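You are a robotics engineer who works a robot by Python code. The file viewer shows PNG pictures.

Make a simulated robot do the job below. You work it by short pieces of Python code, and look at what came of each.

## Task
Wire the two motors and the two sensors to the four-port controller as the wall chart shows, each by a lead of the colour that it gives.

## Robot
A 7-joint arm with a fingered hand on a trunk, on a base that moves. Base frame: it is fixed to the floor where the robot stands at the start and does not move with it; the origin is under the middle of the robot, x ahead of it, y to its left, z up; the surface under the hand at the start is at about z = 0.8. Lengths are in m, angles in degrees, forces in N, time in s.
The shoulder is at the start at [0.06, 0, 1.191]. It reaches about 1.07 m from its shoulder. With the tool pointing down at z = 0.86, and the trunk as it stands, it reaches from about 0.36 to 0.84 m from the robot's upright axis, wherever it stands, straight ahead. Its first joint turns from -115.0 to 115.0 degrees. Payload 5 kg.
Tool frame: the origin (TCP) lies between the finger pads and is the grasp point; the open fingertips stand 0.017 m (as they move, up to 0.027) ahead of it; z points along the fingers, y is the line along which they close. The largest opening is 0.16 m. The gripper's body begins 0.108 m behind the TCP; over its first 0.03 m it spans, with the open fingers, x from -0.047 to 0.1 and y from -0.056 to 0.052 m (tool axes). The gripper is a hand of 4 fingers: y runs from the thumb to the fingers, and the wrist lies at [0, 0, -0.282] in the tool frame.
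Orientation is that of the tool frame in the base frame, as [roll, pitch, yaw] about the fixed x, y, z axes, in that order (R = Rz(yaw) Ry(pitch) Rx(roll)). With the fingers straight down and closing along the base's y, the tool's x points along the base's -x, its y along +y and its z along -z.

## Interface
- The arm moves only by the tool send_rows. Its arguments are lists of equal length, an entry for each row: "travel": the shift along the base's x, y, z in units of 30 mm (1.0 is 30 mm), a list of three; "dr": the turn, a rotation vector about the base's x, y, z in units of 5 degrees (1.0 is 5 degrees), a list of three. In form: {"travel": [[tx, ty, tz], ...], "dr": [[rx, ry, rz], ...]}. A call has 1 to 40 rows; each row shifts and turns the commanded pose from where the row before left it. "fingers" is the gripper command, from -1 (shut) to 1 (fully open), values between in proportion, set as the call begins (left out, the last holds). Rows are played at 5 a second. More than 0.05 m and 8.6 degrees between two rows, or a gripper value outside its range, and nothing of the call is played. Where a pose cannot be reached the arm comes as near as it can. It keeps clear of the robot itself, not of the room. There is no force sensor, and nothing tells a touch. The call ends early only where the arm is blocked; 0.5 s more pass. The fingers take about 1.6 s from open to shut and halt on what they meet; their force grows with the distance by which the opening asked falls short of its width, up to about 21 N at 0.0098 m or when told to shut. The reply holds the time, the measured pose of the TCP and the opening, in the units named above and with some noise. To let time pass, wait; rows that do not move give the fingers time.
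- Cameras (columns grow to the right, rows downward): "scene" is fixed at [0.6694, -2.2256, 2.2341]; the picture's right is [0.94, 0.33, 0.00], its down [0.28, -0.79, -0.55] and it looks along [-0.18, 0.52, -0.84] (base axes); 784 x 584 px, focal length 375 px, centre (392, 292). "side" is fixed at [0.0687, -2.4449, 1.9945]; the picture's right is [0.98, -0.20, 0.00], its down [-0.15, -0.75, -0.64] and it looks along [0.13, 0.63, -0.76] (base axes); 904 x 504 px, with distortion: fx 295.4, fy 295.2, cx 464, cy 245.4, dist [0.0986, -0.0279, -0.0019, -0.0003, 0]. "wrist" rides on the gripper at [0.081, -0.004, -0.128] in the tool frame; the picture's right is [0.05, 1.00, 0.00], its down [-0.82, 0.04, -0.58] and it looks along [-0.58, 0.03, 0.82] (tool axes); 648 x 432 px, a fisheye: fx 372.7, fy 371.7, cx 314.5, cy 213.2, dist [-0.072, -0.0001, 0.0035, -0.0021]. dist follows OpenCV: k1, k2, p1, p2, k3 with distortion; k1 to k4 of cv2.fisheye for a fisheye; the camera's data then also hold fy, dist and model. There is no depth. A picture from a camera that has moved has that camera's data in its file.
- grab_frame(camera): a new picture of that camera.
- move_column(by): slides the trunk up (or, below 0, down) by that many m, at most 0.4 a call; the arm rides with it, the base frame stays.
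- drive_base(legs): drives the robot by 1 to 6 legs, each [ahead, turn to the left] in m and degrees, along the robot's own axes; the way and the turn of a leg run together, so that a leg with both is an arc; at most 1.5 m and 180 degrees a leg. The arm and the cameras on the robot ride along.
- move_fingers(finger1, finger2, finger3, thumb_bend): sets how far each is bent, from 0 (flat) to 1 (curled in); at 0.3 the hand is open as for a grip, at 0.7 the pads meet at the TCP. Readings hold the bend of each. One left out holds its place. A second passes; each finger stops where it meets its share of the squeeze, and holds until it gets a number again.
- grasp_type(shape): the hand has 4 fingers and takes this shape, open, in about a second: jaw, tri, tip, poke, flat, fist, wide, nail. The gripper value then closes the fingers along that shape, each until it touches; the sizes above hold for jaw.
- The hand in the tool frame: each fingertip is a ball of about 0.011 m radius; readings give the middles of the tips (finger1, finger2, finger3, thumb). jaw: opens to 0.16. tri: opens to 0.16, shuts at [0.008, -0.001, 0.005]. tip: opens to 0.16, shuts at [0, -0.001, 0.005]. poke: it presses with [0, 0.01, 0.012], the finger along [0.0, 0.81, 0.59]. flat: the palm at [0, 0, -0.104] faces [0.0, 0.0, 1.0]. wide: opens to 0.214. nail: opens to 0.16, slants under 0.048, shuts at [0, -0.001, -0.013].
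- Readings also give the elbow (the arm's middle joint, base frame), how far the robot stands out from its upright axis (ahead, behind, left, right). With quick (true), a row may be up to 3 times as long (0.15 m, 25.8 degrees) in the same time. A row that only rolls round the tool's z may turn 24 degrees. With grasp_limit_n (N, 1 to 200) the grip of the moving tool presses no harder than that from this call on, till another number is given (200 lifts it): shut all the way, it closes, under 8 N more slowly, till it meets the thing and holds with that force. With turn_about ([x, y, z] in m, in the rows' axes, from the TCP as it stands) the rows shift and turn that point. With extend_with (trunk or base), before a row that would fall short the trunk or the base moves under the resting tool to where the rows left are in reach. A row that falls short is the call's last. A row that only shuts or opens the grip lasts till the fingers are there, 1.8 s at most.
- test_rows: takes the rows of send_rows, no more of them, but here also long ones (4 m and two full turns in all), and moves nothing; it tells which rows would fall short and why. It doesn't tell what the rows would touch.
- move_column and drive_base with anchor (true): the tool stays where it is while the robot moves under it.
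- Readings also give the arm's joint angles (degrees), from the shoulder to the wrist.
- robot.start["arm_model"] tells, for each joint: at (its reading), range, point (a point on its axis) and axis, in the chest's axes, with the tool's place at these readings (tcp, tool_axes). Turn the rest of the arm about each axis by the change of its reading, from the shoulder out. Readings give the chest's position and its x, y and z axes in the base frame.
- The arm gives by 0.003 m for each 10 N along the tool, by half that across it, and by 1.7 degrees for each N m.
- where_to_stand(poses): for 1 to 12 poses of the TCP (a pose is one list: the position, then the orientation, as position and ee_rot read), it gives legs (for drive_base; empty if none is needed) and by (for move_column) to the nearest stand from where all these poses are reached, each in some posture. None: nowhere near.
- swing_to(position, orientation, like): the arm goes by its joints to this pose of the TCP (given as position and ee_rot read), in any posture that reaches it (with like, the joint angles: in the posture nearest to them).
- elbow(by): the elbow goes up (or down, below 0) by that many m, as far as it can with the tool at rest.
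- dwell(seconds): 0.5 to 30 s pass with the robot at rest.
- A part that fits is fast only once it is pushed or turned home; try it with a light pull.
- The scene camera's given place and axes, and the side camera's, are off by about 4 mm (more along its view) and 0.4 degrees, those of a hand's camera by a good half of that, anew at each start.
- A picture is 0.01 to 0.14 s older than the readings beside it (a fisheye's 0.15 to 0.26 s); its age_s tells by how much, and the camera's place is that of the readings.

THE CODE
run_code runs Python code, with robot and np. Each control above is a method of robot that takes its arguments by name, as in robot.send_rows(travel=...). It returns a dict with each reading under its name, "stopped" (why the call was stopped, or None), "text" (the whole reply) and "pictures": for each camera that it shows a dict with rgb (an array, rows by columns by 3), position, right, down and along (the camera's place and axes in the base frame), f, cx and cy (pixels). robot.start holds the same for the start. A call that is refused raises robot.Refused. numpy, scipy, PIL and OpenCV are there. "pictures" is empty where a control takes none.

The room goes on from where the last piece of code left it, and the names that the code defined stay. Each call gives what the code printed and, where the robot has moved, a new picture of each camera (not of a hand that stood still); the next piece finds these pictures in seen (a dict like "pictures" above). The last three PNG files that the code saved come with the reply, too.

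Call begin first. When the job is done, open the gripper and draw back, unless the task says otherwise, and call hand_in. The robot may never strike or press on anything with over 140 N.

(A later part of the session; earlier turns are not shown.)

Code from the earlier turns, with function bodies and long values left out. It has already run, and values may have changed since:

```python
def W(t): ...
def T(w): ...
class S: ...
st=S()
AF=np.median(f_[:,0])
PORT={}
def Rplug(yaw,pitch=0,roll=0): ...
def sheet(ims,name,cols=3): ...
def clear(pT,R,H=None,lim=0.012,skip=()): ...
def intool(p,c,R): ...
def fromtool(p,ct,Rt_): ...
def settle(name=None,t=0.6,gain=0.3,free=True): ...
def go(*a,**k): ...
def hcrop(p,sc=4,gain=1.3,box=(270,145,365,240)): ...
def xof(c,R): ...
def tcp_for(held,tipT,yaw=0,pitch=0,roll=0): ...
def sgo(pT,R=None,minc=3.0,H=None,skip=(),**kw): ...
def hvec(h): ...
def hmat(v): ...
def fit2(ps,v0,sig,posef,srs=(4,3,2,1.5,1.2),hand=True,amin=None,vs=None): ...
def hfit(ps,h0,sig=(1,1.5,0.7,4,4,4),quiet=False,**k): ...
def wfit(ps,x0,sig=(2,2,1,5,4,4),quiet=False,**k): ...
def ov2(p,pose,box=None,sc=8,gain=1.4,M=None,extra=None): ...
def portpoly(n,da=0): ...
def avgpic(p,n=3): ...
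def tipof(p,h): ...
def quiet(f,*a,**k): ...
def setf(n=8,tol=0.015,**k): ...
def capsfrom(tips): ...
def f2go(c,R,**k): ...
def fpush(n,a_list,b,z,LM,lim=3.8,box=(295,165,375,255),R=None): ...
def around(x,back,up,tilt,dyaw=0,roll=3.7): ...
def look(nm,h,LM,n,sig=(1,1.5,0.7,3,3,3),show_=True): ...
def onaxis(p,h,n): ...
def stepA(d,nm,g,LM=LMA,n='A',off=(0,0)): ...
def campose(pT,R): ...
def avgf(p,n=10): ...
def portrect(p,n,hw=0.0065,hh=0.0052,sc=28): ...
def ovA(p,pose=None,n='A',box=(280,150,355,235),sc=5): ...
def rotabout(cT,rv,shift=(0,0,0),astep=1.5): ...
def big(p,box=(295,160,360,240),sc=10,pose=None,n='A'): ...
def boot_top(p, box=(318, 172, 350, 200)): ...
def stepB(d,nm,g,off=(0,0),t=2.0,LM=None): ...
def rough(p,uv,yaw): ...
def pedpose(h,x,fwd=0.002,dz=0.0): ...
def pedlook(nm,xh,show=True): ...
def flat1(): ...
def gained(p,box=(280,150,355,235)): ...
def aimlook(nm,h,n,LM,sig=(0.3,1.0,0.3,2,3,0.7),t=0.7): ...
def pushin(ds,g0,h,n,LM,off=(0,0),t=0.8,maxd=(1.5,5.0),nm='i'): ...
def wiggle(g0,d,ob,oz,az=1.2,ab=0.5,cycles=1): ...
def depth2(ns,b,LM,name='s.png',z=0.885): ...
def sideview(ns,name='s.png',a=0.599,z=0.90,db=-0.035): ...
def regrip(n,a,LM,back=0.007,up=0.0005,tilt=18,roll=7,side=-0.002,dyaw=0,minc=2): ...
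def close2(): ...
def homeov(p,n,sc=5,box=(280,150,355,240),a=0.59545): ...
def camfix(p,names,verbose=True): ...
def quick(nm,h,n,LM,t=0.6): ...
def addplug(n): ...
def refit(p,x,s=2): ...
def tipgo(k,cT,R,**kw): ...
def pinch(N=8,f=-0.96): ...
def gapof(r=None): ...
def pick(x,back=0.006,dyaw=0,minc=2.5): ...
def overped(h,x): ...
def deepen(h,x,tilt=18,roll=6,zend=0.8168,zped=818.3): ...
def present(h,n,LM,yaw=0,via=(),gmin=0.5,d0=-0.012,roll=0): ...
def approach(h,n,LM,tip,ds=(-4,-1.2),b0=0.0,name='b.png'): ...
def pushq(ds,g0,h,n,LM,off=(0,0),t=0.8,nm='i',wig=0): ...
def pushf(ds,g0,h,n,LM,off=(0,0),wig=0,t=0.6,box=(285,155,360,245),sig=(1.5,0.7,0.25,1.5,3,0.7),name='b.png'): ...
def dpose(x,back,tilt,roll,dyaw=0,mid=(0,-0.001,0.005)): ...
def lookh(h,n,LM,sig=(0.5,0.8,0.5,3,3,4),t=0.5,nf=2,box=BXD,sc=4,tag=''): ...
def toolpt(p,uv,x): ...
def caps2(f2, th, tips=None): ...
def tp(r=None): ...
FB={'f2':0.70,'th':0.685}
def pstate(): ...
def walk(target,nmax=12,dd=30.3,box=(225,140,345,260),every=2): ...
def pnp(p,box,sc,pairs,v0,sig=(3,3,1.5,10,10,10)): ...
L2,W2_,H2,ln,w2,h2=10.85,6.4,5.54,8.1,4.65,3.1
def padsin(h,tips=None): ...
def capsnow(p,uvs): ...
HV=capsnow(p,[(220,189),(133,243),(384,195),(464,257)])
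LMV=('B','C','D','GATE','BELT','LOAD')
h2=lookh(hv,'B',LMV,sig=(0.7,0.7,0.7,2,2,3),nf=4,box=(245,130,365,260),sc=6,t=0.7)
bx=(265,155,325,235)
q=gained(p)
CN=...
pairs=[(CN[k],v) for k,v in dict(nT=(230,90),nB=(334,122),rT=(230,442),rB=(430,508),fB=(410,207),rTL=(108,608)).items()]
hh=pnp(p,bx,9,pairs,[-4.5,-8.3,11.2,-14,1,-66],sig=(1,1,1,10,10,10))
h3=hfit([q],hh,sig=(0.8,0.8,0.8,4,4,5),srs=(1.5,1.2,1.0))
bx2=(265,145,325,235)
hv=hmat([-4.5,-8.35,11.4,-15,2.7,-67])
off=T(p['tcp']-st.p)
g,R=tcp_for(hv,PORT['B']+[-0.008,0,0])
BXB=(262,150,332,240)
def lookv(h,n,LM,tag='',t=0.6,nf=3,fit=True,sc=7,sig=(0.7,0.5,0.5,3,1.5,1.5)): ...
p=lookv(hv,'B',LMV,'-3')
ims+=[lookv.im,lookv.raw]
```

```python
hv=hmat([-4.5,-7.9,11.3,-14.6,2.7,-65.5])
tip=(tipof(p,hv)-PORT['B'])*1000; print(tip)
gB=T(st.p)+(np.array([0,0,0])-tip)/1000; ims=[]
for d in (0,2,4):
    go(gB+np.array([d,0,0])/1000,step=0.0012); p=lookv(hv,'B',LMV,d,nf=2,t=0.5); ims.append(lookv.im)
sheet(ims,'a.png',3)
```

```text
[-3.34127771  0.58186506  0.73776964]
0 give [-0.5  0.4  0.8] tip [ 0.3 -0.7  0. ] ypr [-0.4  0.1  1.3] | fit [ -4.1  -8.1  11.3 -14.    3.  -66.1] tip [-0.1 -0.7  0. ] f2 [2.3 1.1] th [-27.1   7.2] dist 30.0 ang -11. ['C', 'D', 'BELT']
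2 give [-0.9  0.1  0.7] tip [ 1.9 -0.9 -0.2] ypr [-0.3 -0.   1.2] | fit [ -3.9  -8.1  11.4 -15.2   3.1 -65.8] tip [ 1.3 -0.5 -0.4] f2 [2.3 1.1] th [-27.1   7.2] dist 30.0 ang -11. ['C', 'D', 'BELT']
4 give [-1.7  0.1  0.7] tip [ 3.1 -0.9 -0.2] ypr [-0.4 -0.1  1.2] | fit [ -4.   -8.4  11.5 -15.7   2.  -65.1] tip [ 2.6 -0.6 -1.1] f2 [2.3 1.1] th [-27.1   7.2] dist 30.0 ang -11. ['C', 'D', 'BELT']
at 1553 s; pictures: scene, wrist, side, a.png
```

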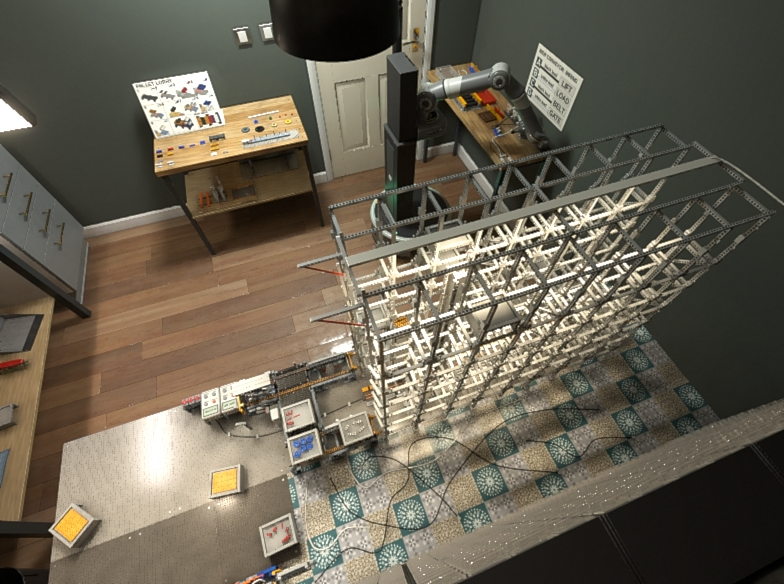

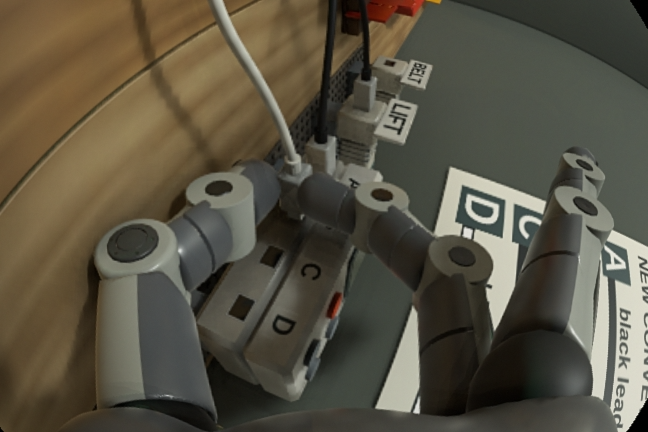

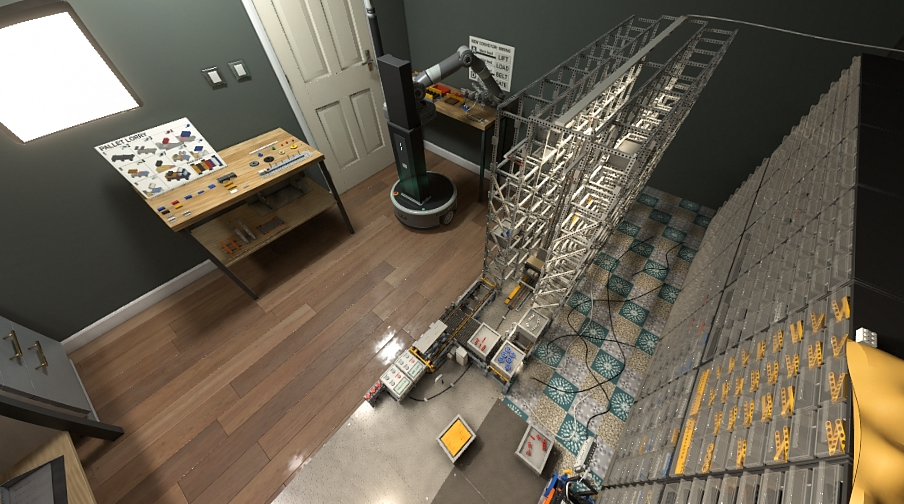

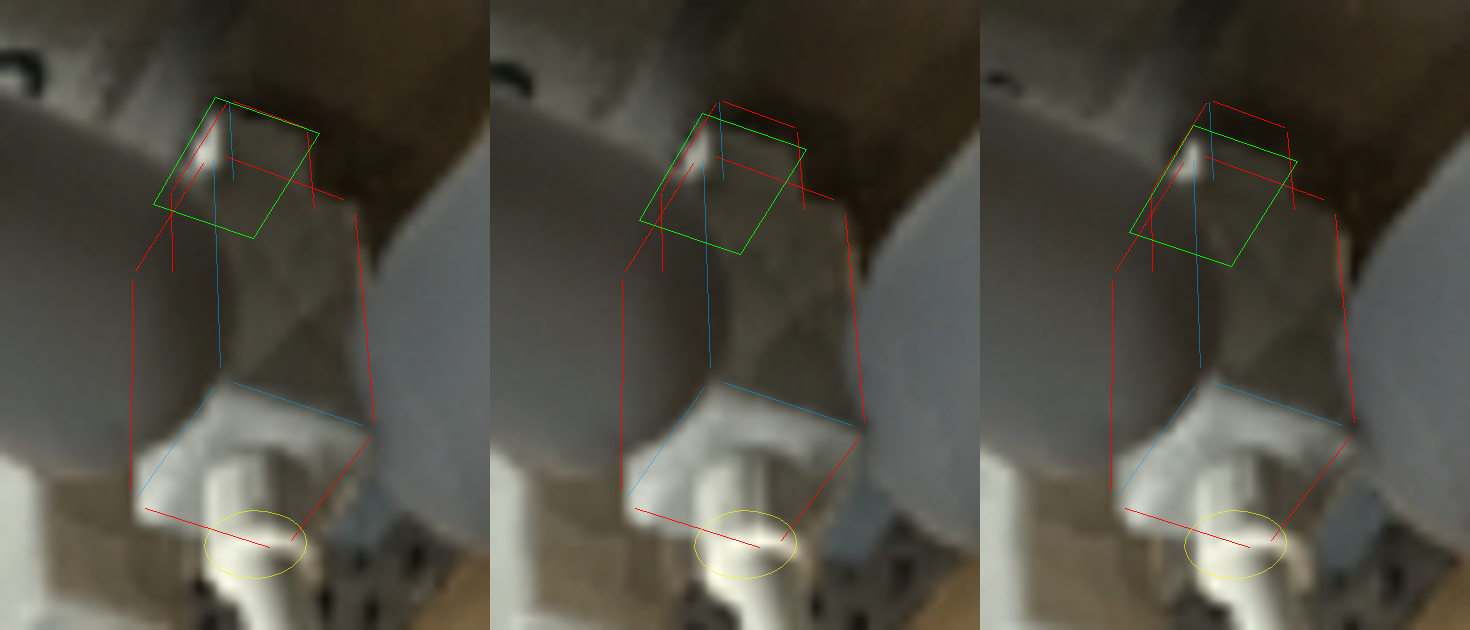

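```python
ims=[]
for d in (5.3,6.6):
    go(gB+np.array([d,0.3,0])/1000,step=0.0012); p=lookv(hv,'B',LMV,d,nf=2,t=0.5,sig=(1,0.7,0.7,4,3,3)); ims.append(lookv.im)
sheet(ims+[lookv.raw],'b.png',3)
```

```text
5.3 give [-2.  -0.5  1. ] tip [ 4.  -1.2  0.1] ypr [-0.3 -0.2  1.4] | fit [ -4.4  -8.6  11.2 -10.1   4.  -65.4] tip [ 3.8 -2.7  0.5] f2 [2.2 1. ] th [-27.7   6.8] dist 30.5 ang -11. ['C', 'D', 'BELT']
6.6 give [-1.7 -0.4  0.6] tip [ 5.6 -1.1 -0.3] ypr [-0.3 -0.2  1.2] | fit [ -4.3  -8.   11.4 -13.3  -1.1 -65.5] tip [ 5.4 -1.9 -1.5] f2 [2.2 1. ] th [-27.7   6.8] dist 30.5 ang -11. ['C', 'D', 'BELT']
at 1555 s; pictures: scene, wrist, side, b.png
```

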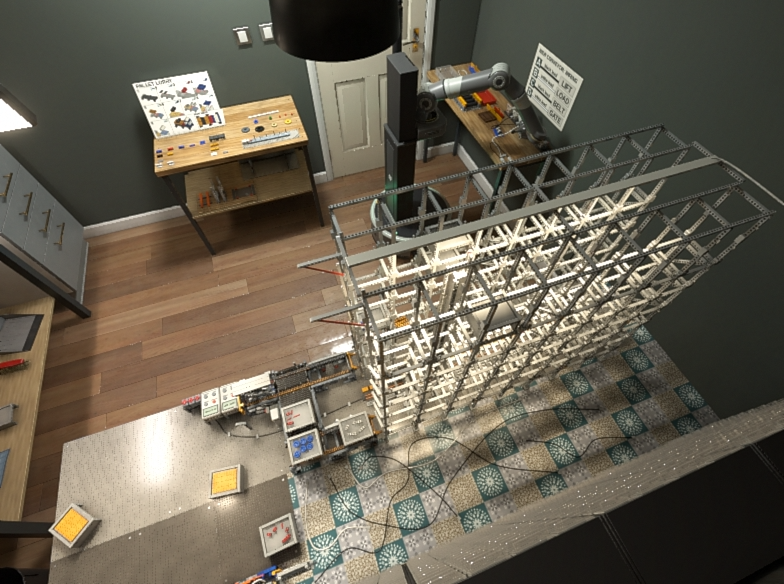

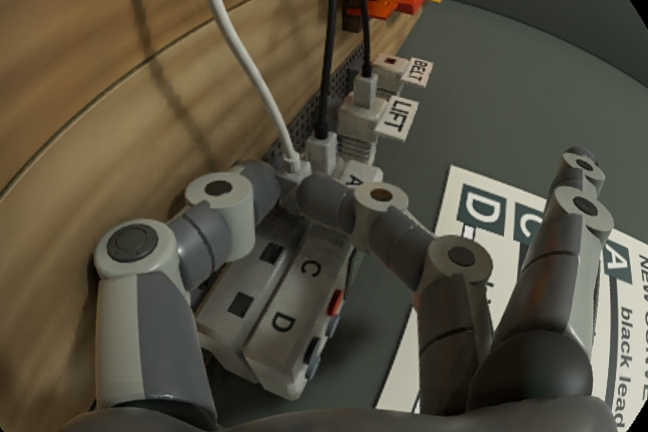

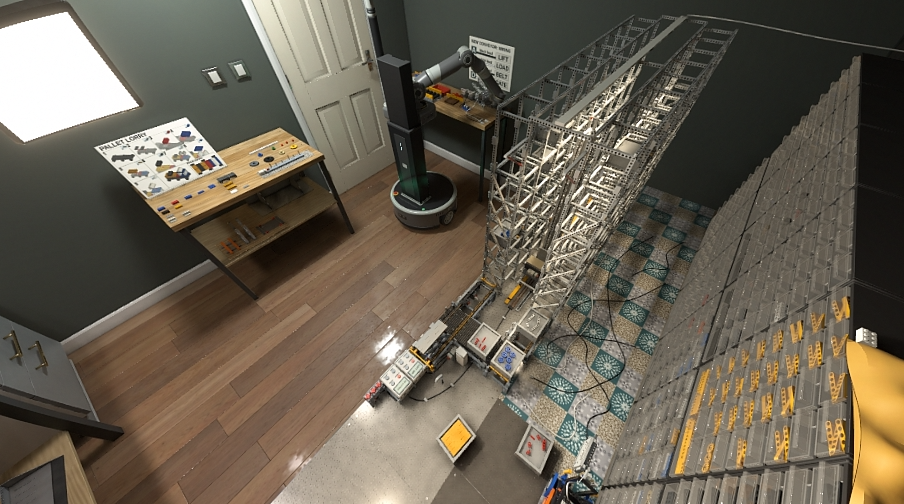

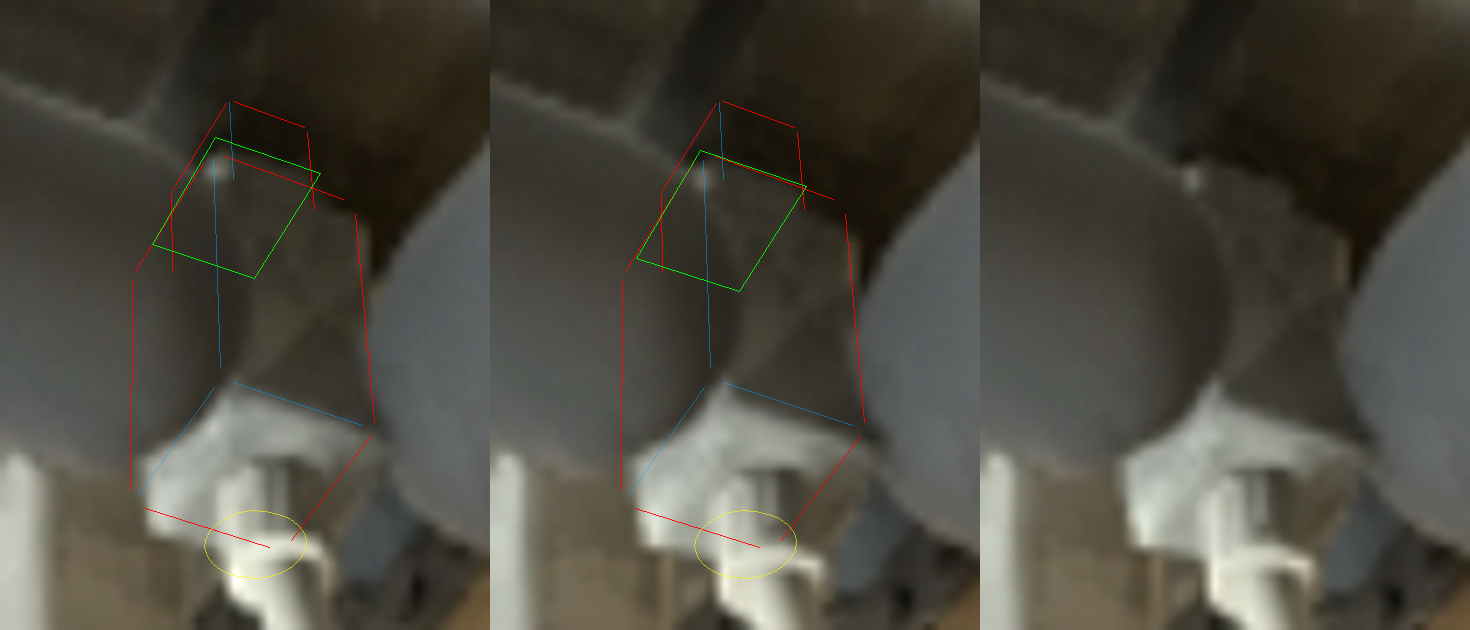

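```python
def lookd(n,LM,a0,tag='',t=0.5,nf=2,box=None,sc=7):
    p=avgpic(quiet(settle,'lh',gain=0,t=t),nf); camfix(p,LM,False); q=gained(p); best=None
    for da in (-1.5,0,1.5):
        x=wfit([q],[a0+da,PORT[n][1]*1000,PORT[n][2]*1000,0,0,0],sig=(2,0.4,0.4,2,2,2),amin=AF-0.001,srs=(3,2,1.5,1.2),quiet=True); s=fit2.n/(fit2.med+0.15)
        if best is None or s>best[0]: best=(s,x)
    x=best[1]; hh=intool(p,W(x[:3]/1000),Rplug(*x[3:])); p['x']=x; p['h']=hh
    print(tag,'give',np.round(T(p['tcp']-st.p)*1000,1),'depth %.1f'%(x[0]+18.95-AF*1000),'off',np.round(x[1:3]-PORT[n][1:]*1000,1),'ypr',np.round(x[3:],1),'pads',padsin(hh),'dist %.1f'%pstate()[0])
    lookd.im=ov2(q,(W(x[:3]/1000),Rplug(*x[3:])),box=box or BXB,sc=sc,gain=1.0,extra=[portpoly(n)]); lookd.raw=hcrop(q,sc,1.0,box or BXB); return p
p=lookd('B',LMV,591.5,'now'); ims=[lookd.im]
for d in (8,9.3):
    go(gB+np.array([d,0.3,0])/1000,step=0.0012); p=lookd('B',LMV,p['x'][0]+0.7,d); ims.append(lookd.im)
sheet(ims,'a.png',3)
```

```text
now give [-1.7 -0.4  0.6] depth 5.9 off [-0.4 -0.6] ypr [-2.6 -3.5  1.1] pads [array([-7.6, -4.5, 13.1]), array([ -4.8, -11.9, -16.4])] dist 30.5
8 give [-2.4 -0.9  0.8] depth 6.0 off [-0.4 -0.6] ypr [-2.5 -4.9  1.6] pads [array([-7.5, -5. , 13.1]), array([ -4. , -12.6, -16.2])] dist 30.5
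9.3 give [-1.7 -0.8  0.8] depth 4.3 off [-0.3 -0.3] ypr [-1.1 -4.   1.4] pads [array([-3.6, -4.7, 13.2]), array([ -0.7, -12.3, -16.2])] dist 30.5
at 1558 s; pictures: scene, wrist, side, a.png
```

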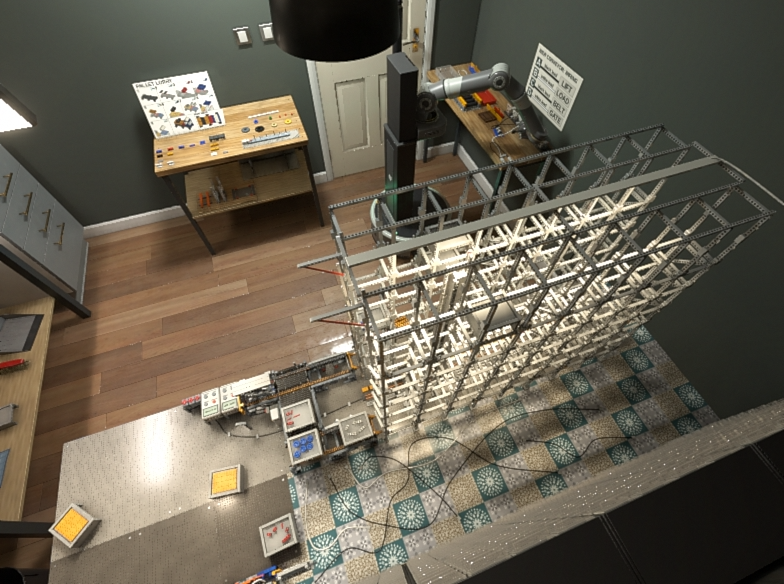

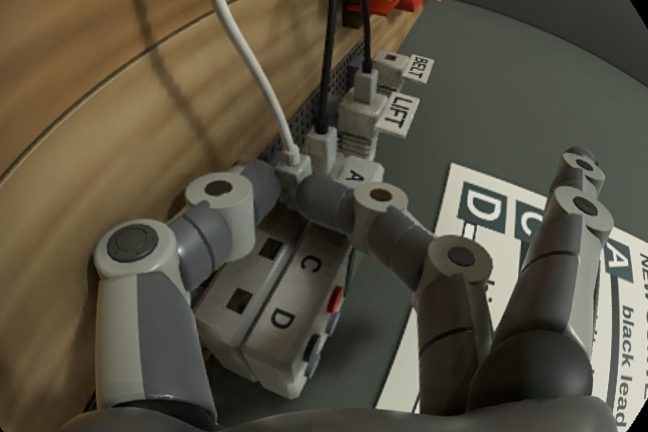

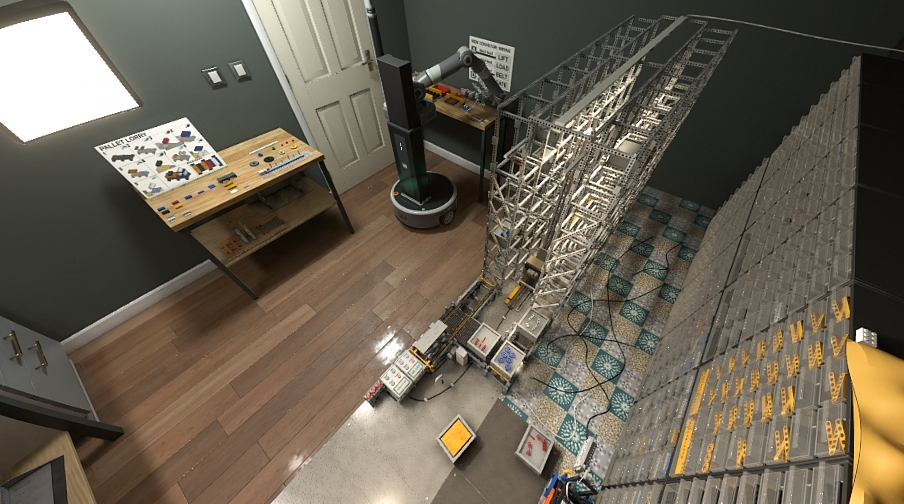

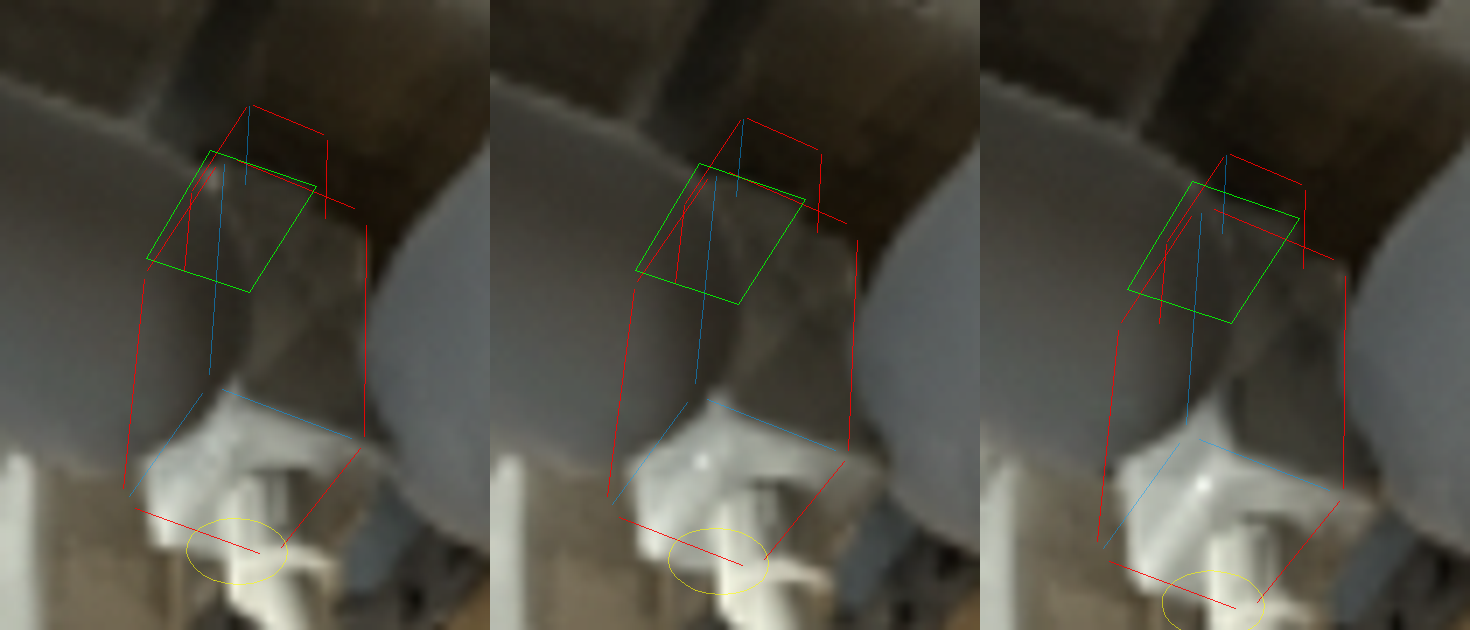

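```python
p=avgpic(quiet(settle,'lh',gain=0,t=0.5),5); camfix(p,LMV,False); q=gained(p); ims=[]
for x0 in ([590.5,PORT['B'][1]*1000,PORT['B'][2]*1000-1.0,0,4,0],[590.5,PORT['B'][1]*1000-1,PORT['B'][2]*1000-1.0,3,4,0]):
    x=wfit([q],x0,sig=(2,0.6,0.6,3,3,3),amin=AF-0.001,srs=(3,2,1.5,1.2)); hh=intool(p,W(x[:3]/1000),Rplug(*x[3:])); print(padsin(hh),np.round((tipof(p,hh)-PORT['B'])*1000,1))
    ims.append(ov2(q,(W(x[:3]/1000),Rplug(*x[3:])),box=(262,140,332,230),sc=7,gain=1.0,extra=[portpoly('B')]))
ims.append(hcrop(q,7,1.6,(262,140,332,230))); sheet(ims,'b.png',3)
```

```text
world abz,yaw,pitch,roll [ 590.6  -398.18  835.49    0.46    2.72    2.92] sd [0.57 0.46 0.25 0.83 0.7  1.67] n 24 med 0.14
[array([-1.1, -3.8, 14.5]), array([ -1.8, -12.3, -14.7])] [ 3.3 -0.5 -0.4]
world abz,yaw,pitch,roll [ 589.67 -398.89  835.85    1.29    2.21    1.74] sd [0.54 0.45 0.25 0.81 0.7  1.55] n 23 med 0.12
[array([-0.4, -3.4, 14. ]), array([ -0.9, -11.3, -15.4])] [ 2.3 -0.9 -0.2]
at 1559 s; pictures: scene, wrist, side, b.png
```

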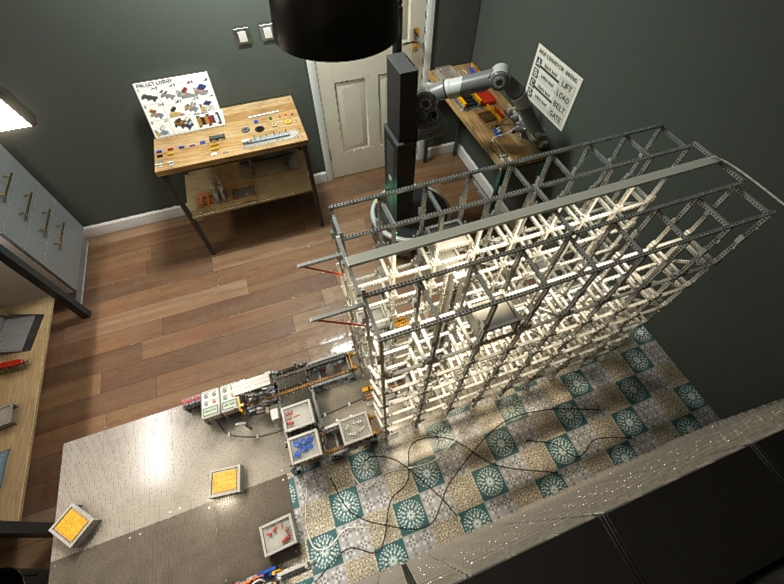

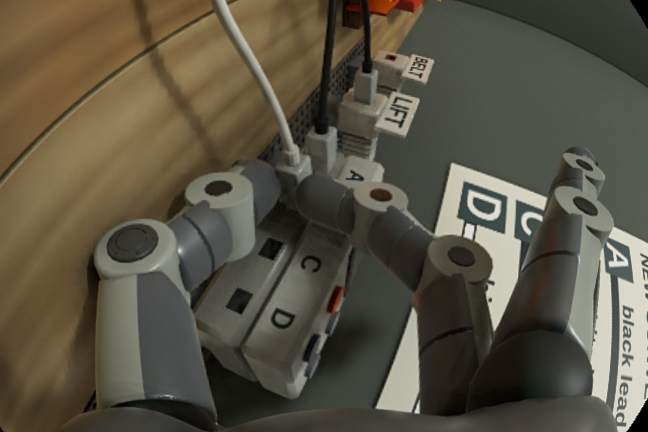

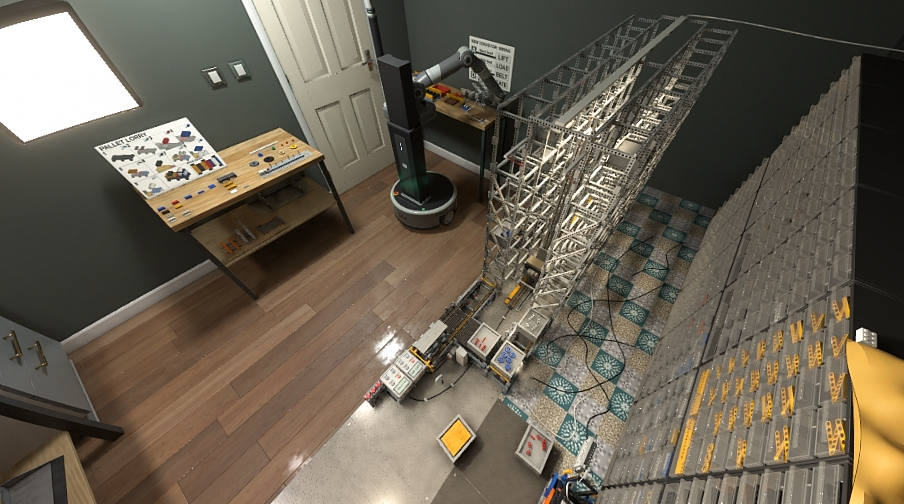

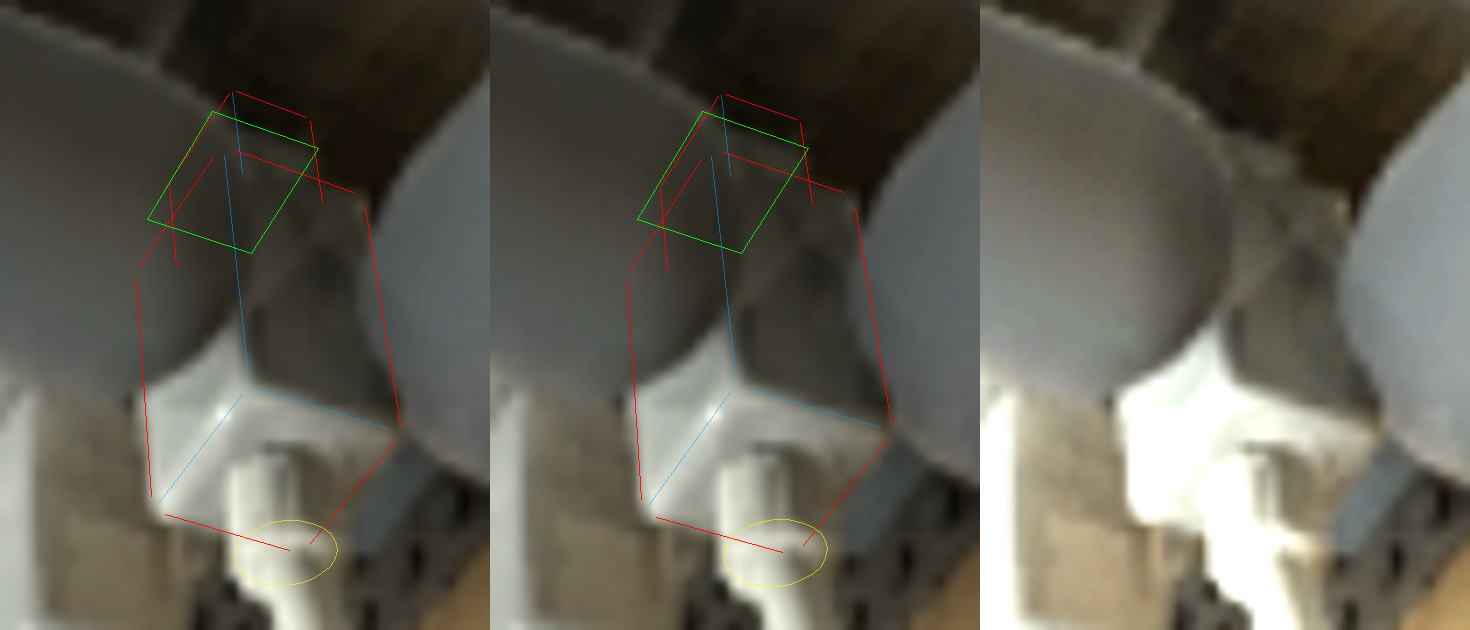

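```python
def lookd(n,LM,x0,tag='',t=0.5,nf=2,box=(262,140,332,230),sc=7):
    p=avgpic(quiet(settle,'lh',gain=0,t=t),nf); camfix(p,LM,False); q=gained(p); best=None
    for da,pt,yw in ((0,x0[4],x0[3]),(0,0,0),(1.5,0,0),(0.7,2.5,0),(0.7,-2.5,0)):
        xi=[x0[0]+da,PORT[n][1]*1000-0.27*yw,PORT[n][2]*1000-0.27*pt,yw,pt,0]
        x=wfit([q],xi,sig=(2,0.4,0.5,2.5,2.5,2.5),amin=AF-0.001,srs=(3,2,1.5,1.2),quiet=True); s=fit2.n/(fit2.med+0.1)
        if best is None or s>best[0]: best=(s,x)
    x=best[1]; hh=intool(p,W(x[:3]/1000),Rplug(*x[3:])); p['x']=x; p['h']=hh
    print(tag,'give',np.round(T(p['tcp']-st.p)*1000,1),'tip',np.round((tipof(p,hh)-PORT[n])*1000,1),'ypr',np.round(x[3:],1),'pads',*padsin(hh),'dist %.1f'%pstate()[0],'s %.0f'%best[0])
    lookd.im=ov2(q,(W(x[:3]/1000),Rplug(*x[3:])),box=box,sc=sc,gain=1.0,extra=[portpoly(n)]); lookd.raw=hcrop(q,sc,1.0,box); return p
x=np.array([590.3,-398.3,835.6,0.7,2.5,2]); ims=[]
go(gB+np.array([9.5,0.6,0.9])/1000,step=0.0007); p=lookd('B',LMV,x,'up'); ims.append(lookd.im)
FB['f2']+=0.008; st.last=robot.move_fingers(finger2=round(FB['f2'],4)); print(tp()); p=lookd('B',LMV,p['x'],'sq'); ims.append(lookd.im)
sheet(ims+[lookd.raw],'a.png',3)
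```

```text
up give [-1.6 -0.6  0.3] tip [ 3.2 -0.1 -0.4] ypr [ 0.6  1.2 -0.8] pads [-1.2 -4.7 14.2] [ -1.2 -11.1 -15.6] dist 30.5 s 127
f2 [3.7 0.8] th [-27.5   7.1] dist 31.8 ang -11.4 bend [0.07, 0.74, 0.0, 0.65]
sq give [-0.9 -0.2  0.3] tip [ 2.3 -0.9  0.5] ypr [-2.   0.9  3.1] pads [ 1.4 -3.5 13.4] [  1.2 -11.5 -15.8] dist 30.3 s 85
at 1561 s; pictures: scene, wrist, side, a.png
```

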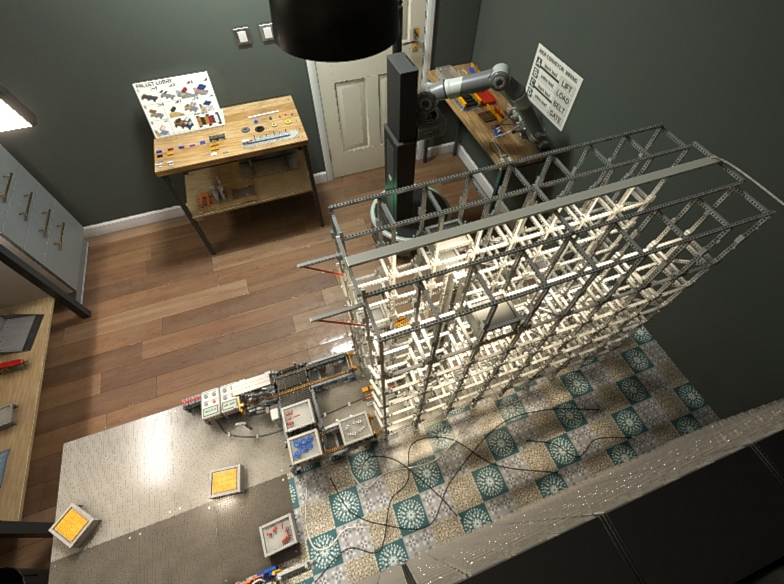

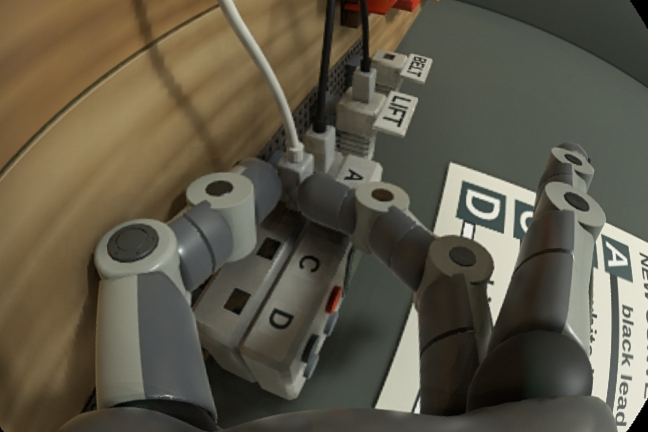

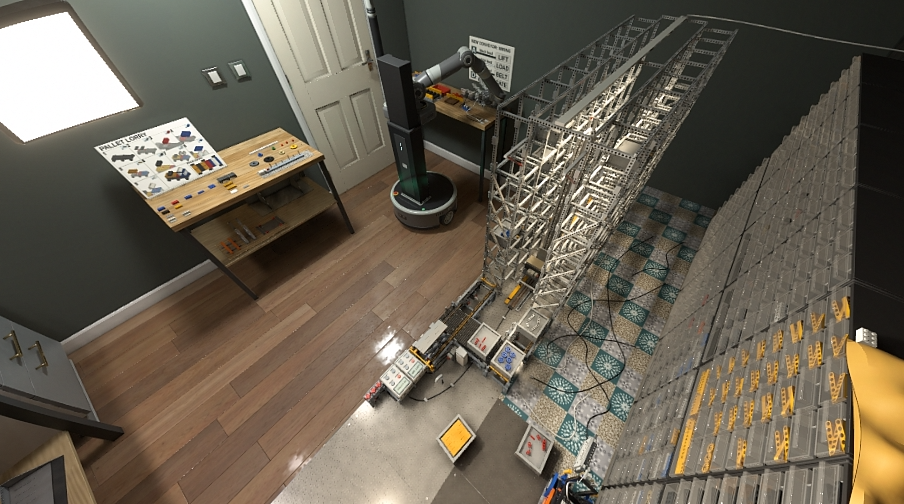

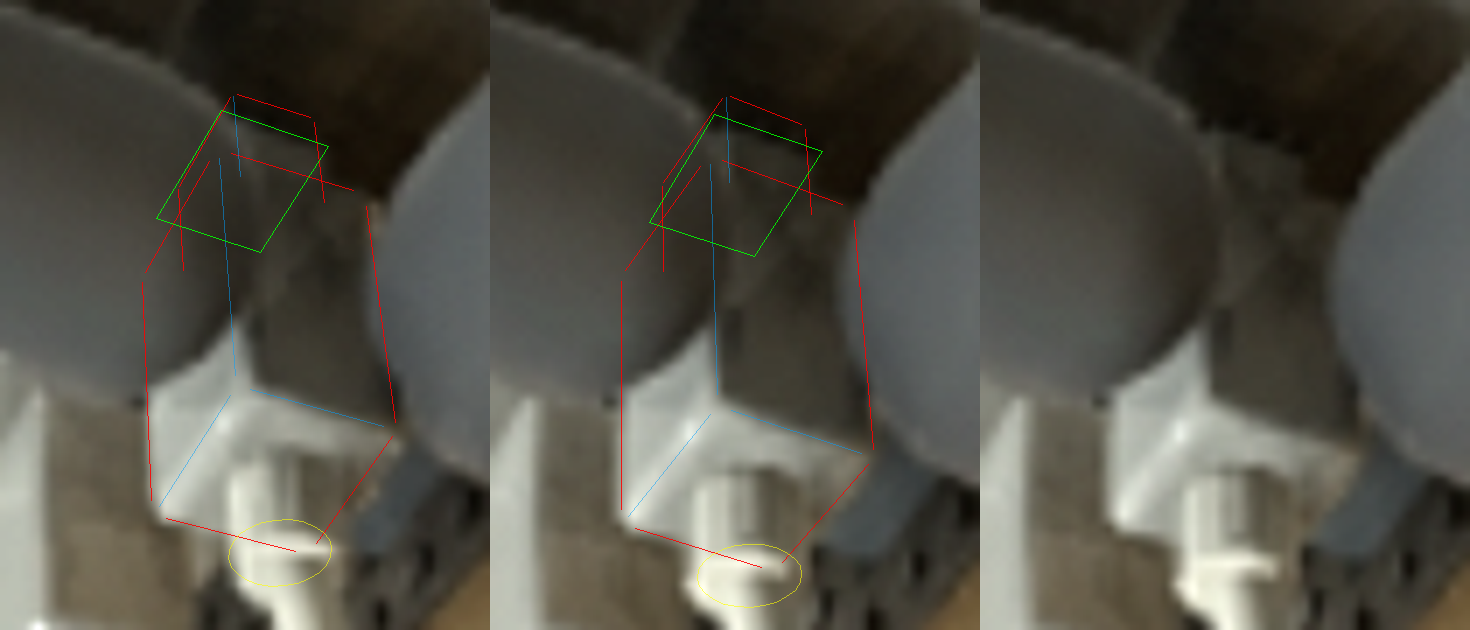

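```python
ims=[]
for d in (11.0,12.0):
    go(gB+np.array([d,0.0,0.7])/1000,step=0.0012); p=lookd('B',LMV,p['x'],d); ims.append(lookd.im)
sheet(ims+[lookd.raw],'b.png',3); print(clear(T(p['tcp']),p['Rt'],HV))
```

```text
11.0 give [-1.6 -0.   0.5] tip [ 3.  -0.3 -0.4] ypr [-0.5 -0.6 -0.1] pads [ 1.1 -4.7 13.6] [  1.4 -11.  -16. ] dist 30.3 s 123
12.0 give [-1.9 -0.6  0.5] tip [ 3.3 -0.2 -0.7] ypr [ 0.1 -1.5 -2.9] pads [ 1.2 -5.9 13.4] [  1.9 -10.7 -16.5] dist 30.3 s 120
{'th/table': 2.7, 'th/plate': 10.7, 'f2/ctrl': 3.6, 'th/ctrl': 2.4, 'palm/GATElab': 6.2}
at 1563 s; pictures: scene, wrist, side, b.png
```

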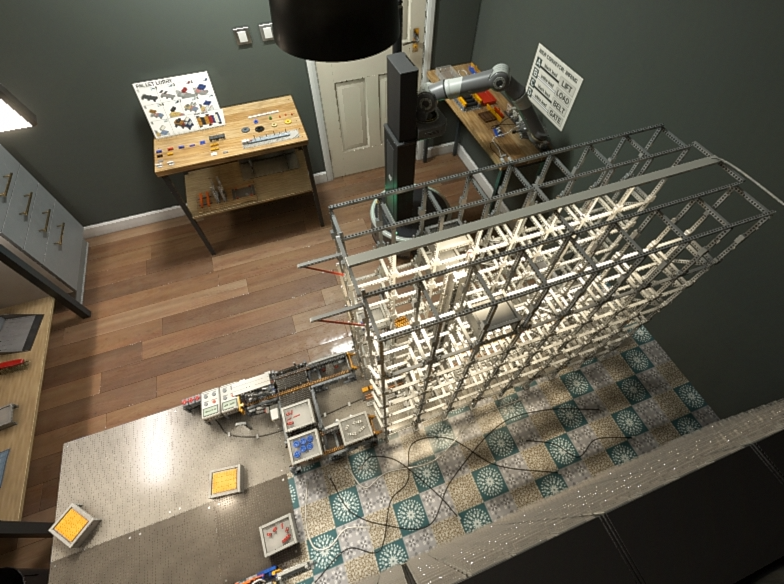

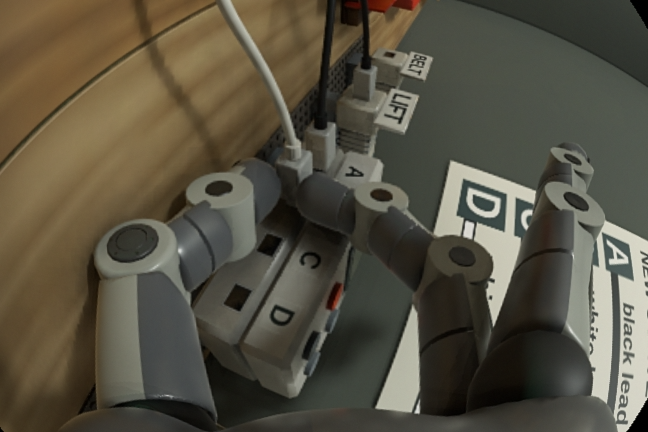

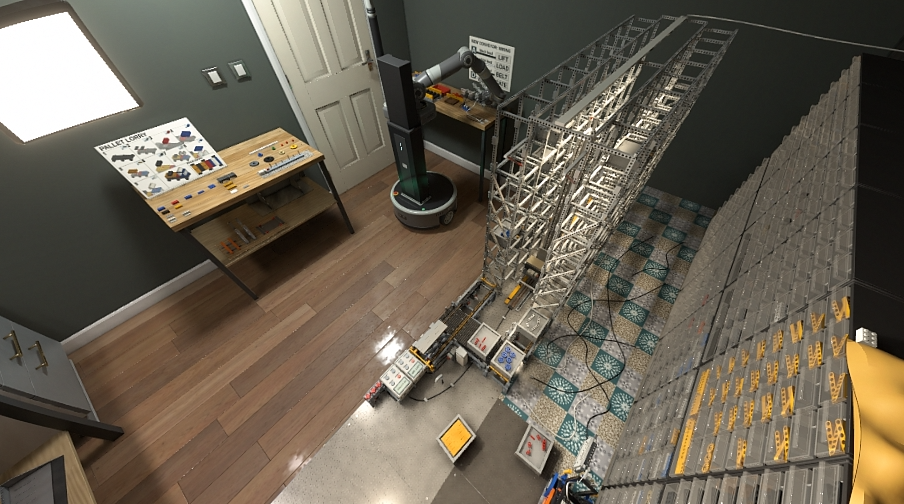

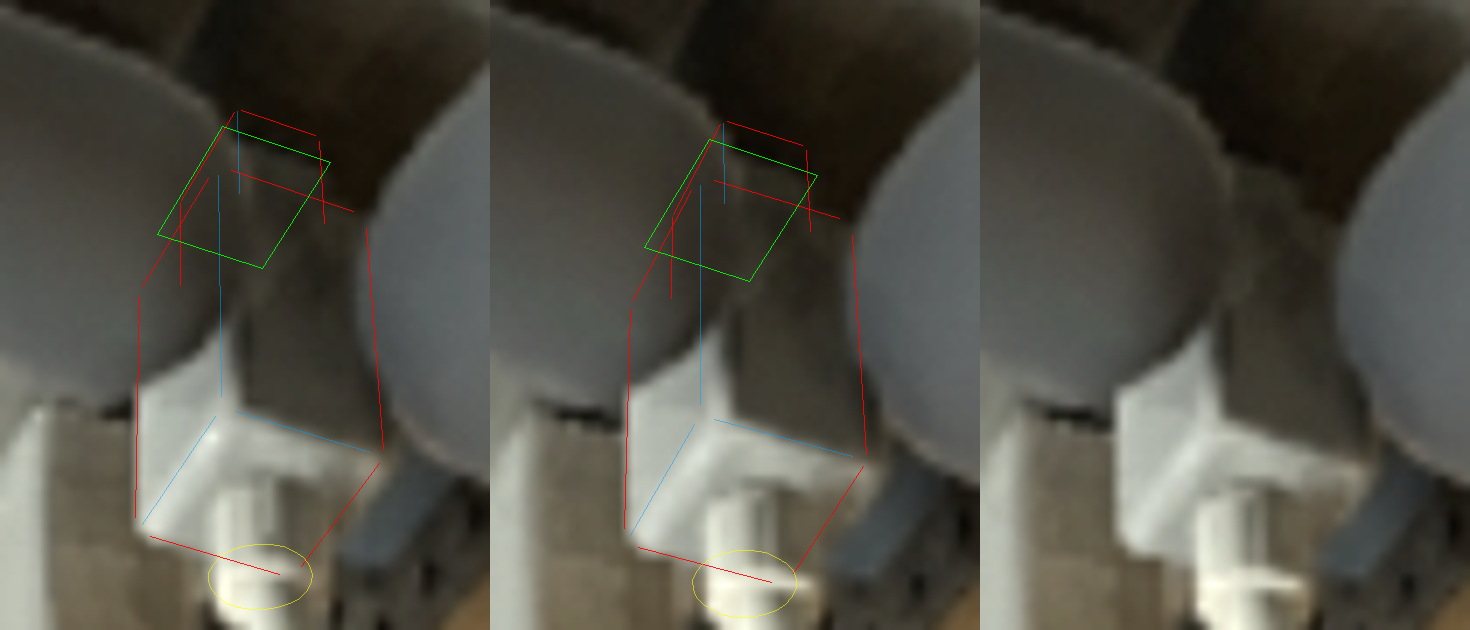

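```python
ims=[]
for d in (10.6,9.7,9.0):
    go(gB+np.array([d,0.0,0.7])/1000,step=0.001); p=lookd('B',LMV,p['x'],d,nf=3); ims.append(lookd.im)
sheet(ims,'a.png',3)
```

```text
10.6 give [-0.7 -0.6  0.3] tip [ 3.3 -0.2 -0.2] ypr [ 0.1  0.7 -0.9] pads [ 1.4 -5.4 13.6] [  1.1 -11.3 -16.1] dist 30.3 s 116
9.7 give [ 0.2 -0.6  0.3] tip [ 3.2 -0.3 -0.1] ypr [-0.1  1.  -0.4] pads [ 1.7 -5.2 13.6] [  1.2 -11.4 -16. ] dist 30.3 s 112
9.0 give [ 0.9 -0.3  0.2] tip [ 3.1 -0.1 -0.2] ypr [ 0.2  0.9 -1.3] pads [ 1.7 -5.2 13.4] [  1.3 -11.  -16.3] dist 30.3 s 123
at 1566 s; pictures: scene, wrist, side, a.png
```

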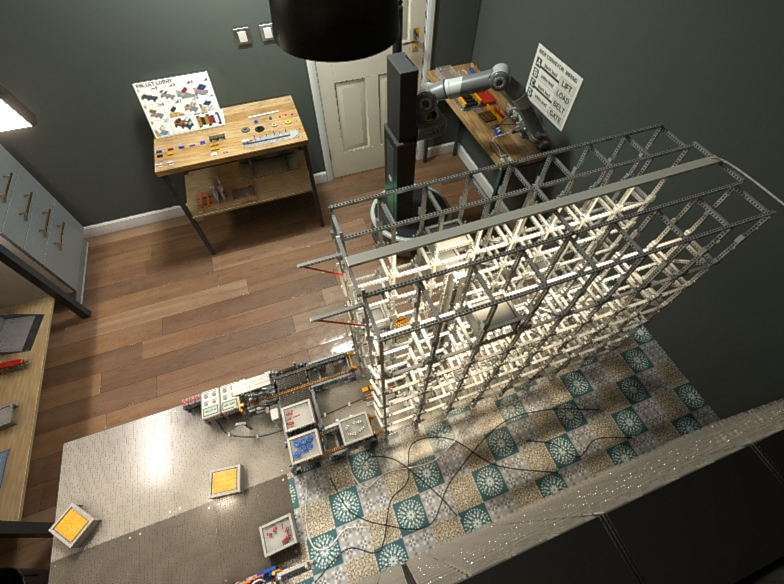

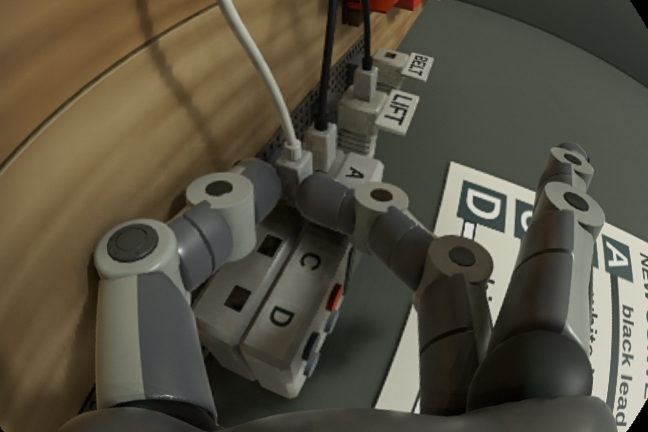

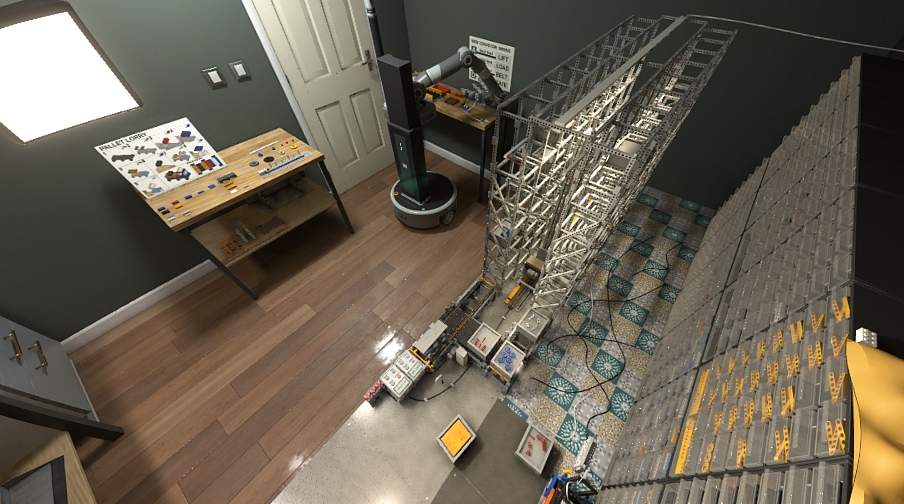

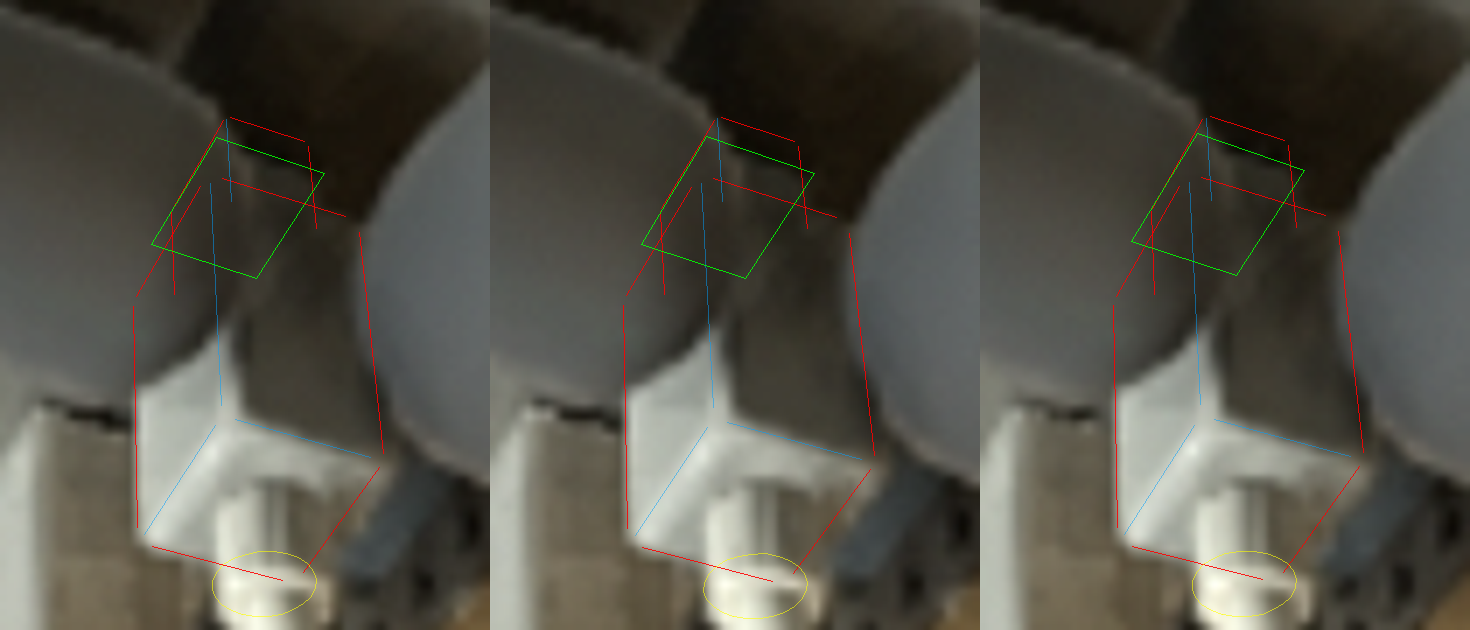

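```python
go(gB+np.array([10.9,0.0,0.7])/1000,step=0.001)
st.last=robot.move_fingers(finger2=0.705,thumb_bend=0.652); print(tp())
go(T(st.p)+[-0.001,-0.005,0.0005],step=0.002); 
st.last=robot.move_fingers(finger2=0.68); print(tp())
zt=T(st.R@np.array([0,0,1.0]))
go(T(st.p)-zt*0.014+[-0.003,0,0],step=0.004)
p=lookd('B',LMV,[590.5,0,0,0,0,0],'free',box=(255,120,345,230),sc=6,nf=3); sheet([lookd.im,lookd.raw],'b.png',2)
```

```text
f2 [9.8 5.4] th [-20.7   5.3] dist 30.5 ang 0.2 bend [0.08, 0.7, 0.0, 0.67]
f2 [15.9  6.1] th [-24.9   2.9] dist 40.9 ang 4.5 bend [0.08, 0.68, 0.0, 0.63]
free give [0.3 1.1 0.1] tip [ 4.3 -0.3  0.7] ypr [-1.2  0.9  0.1] pads [ -4.3 -11.4  29.3] [ -6.8 -28.3  -5.1] dist 38.4 s 109
at 1572 s; pictures: scene, wrist, side, b.png
```

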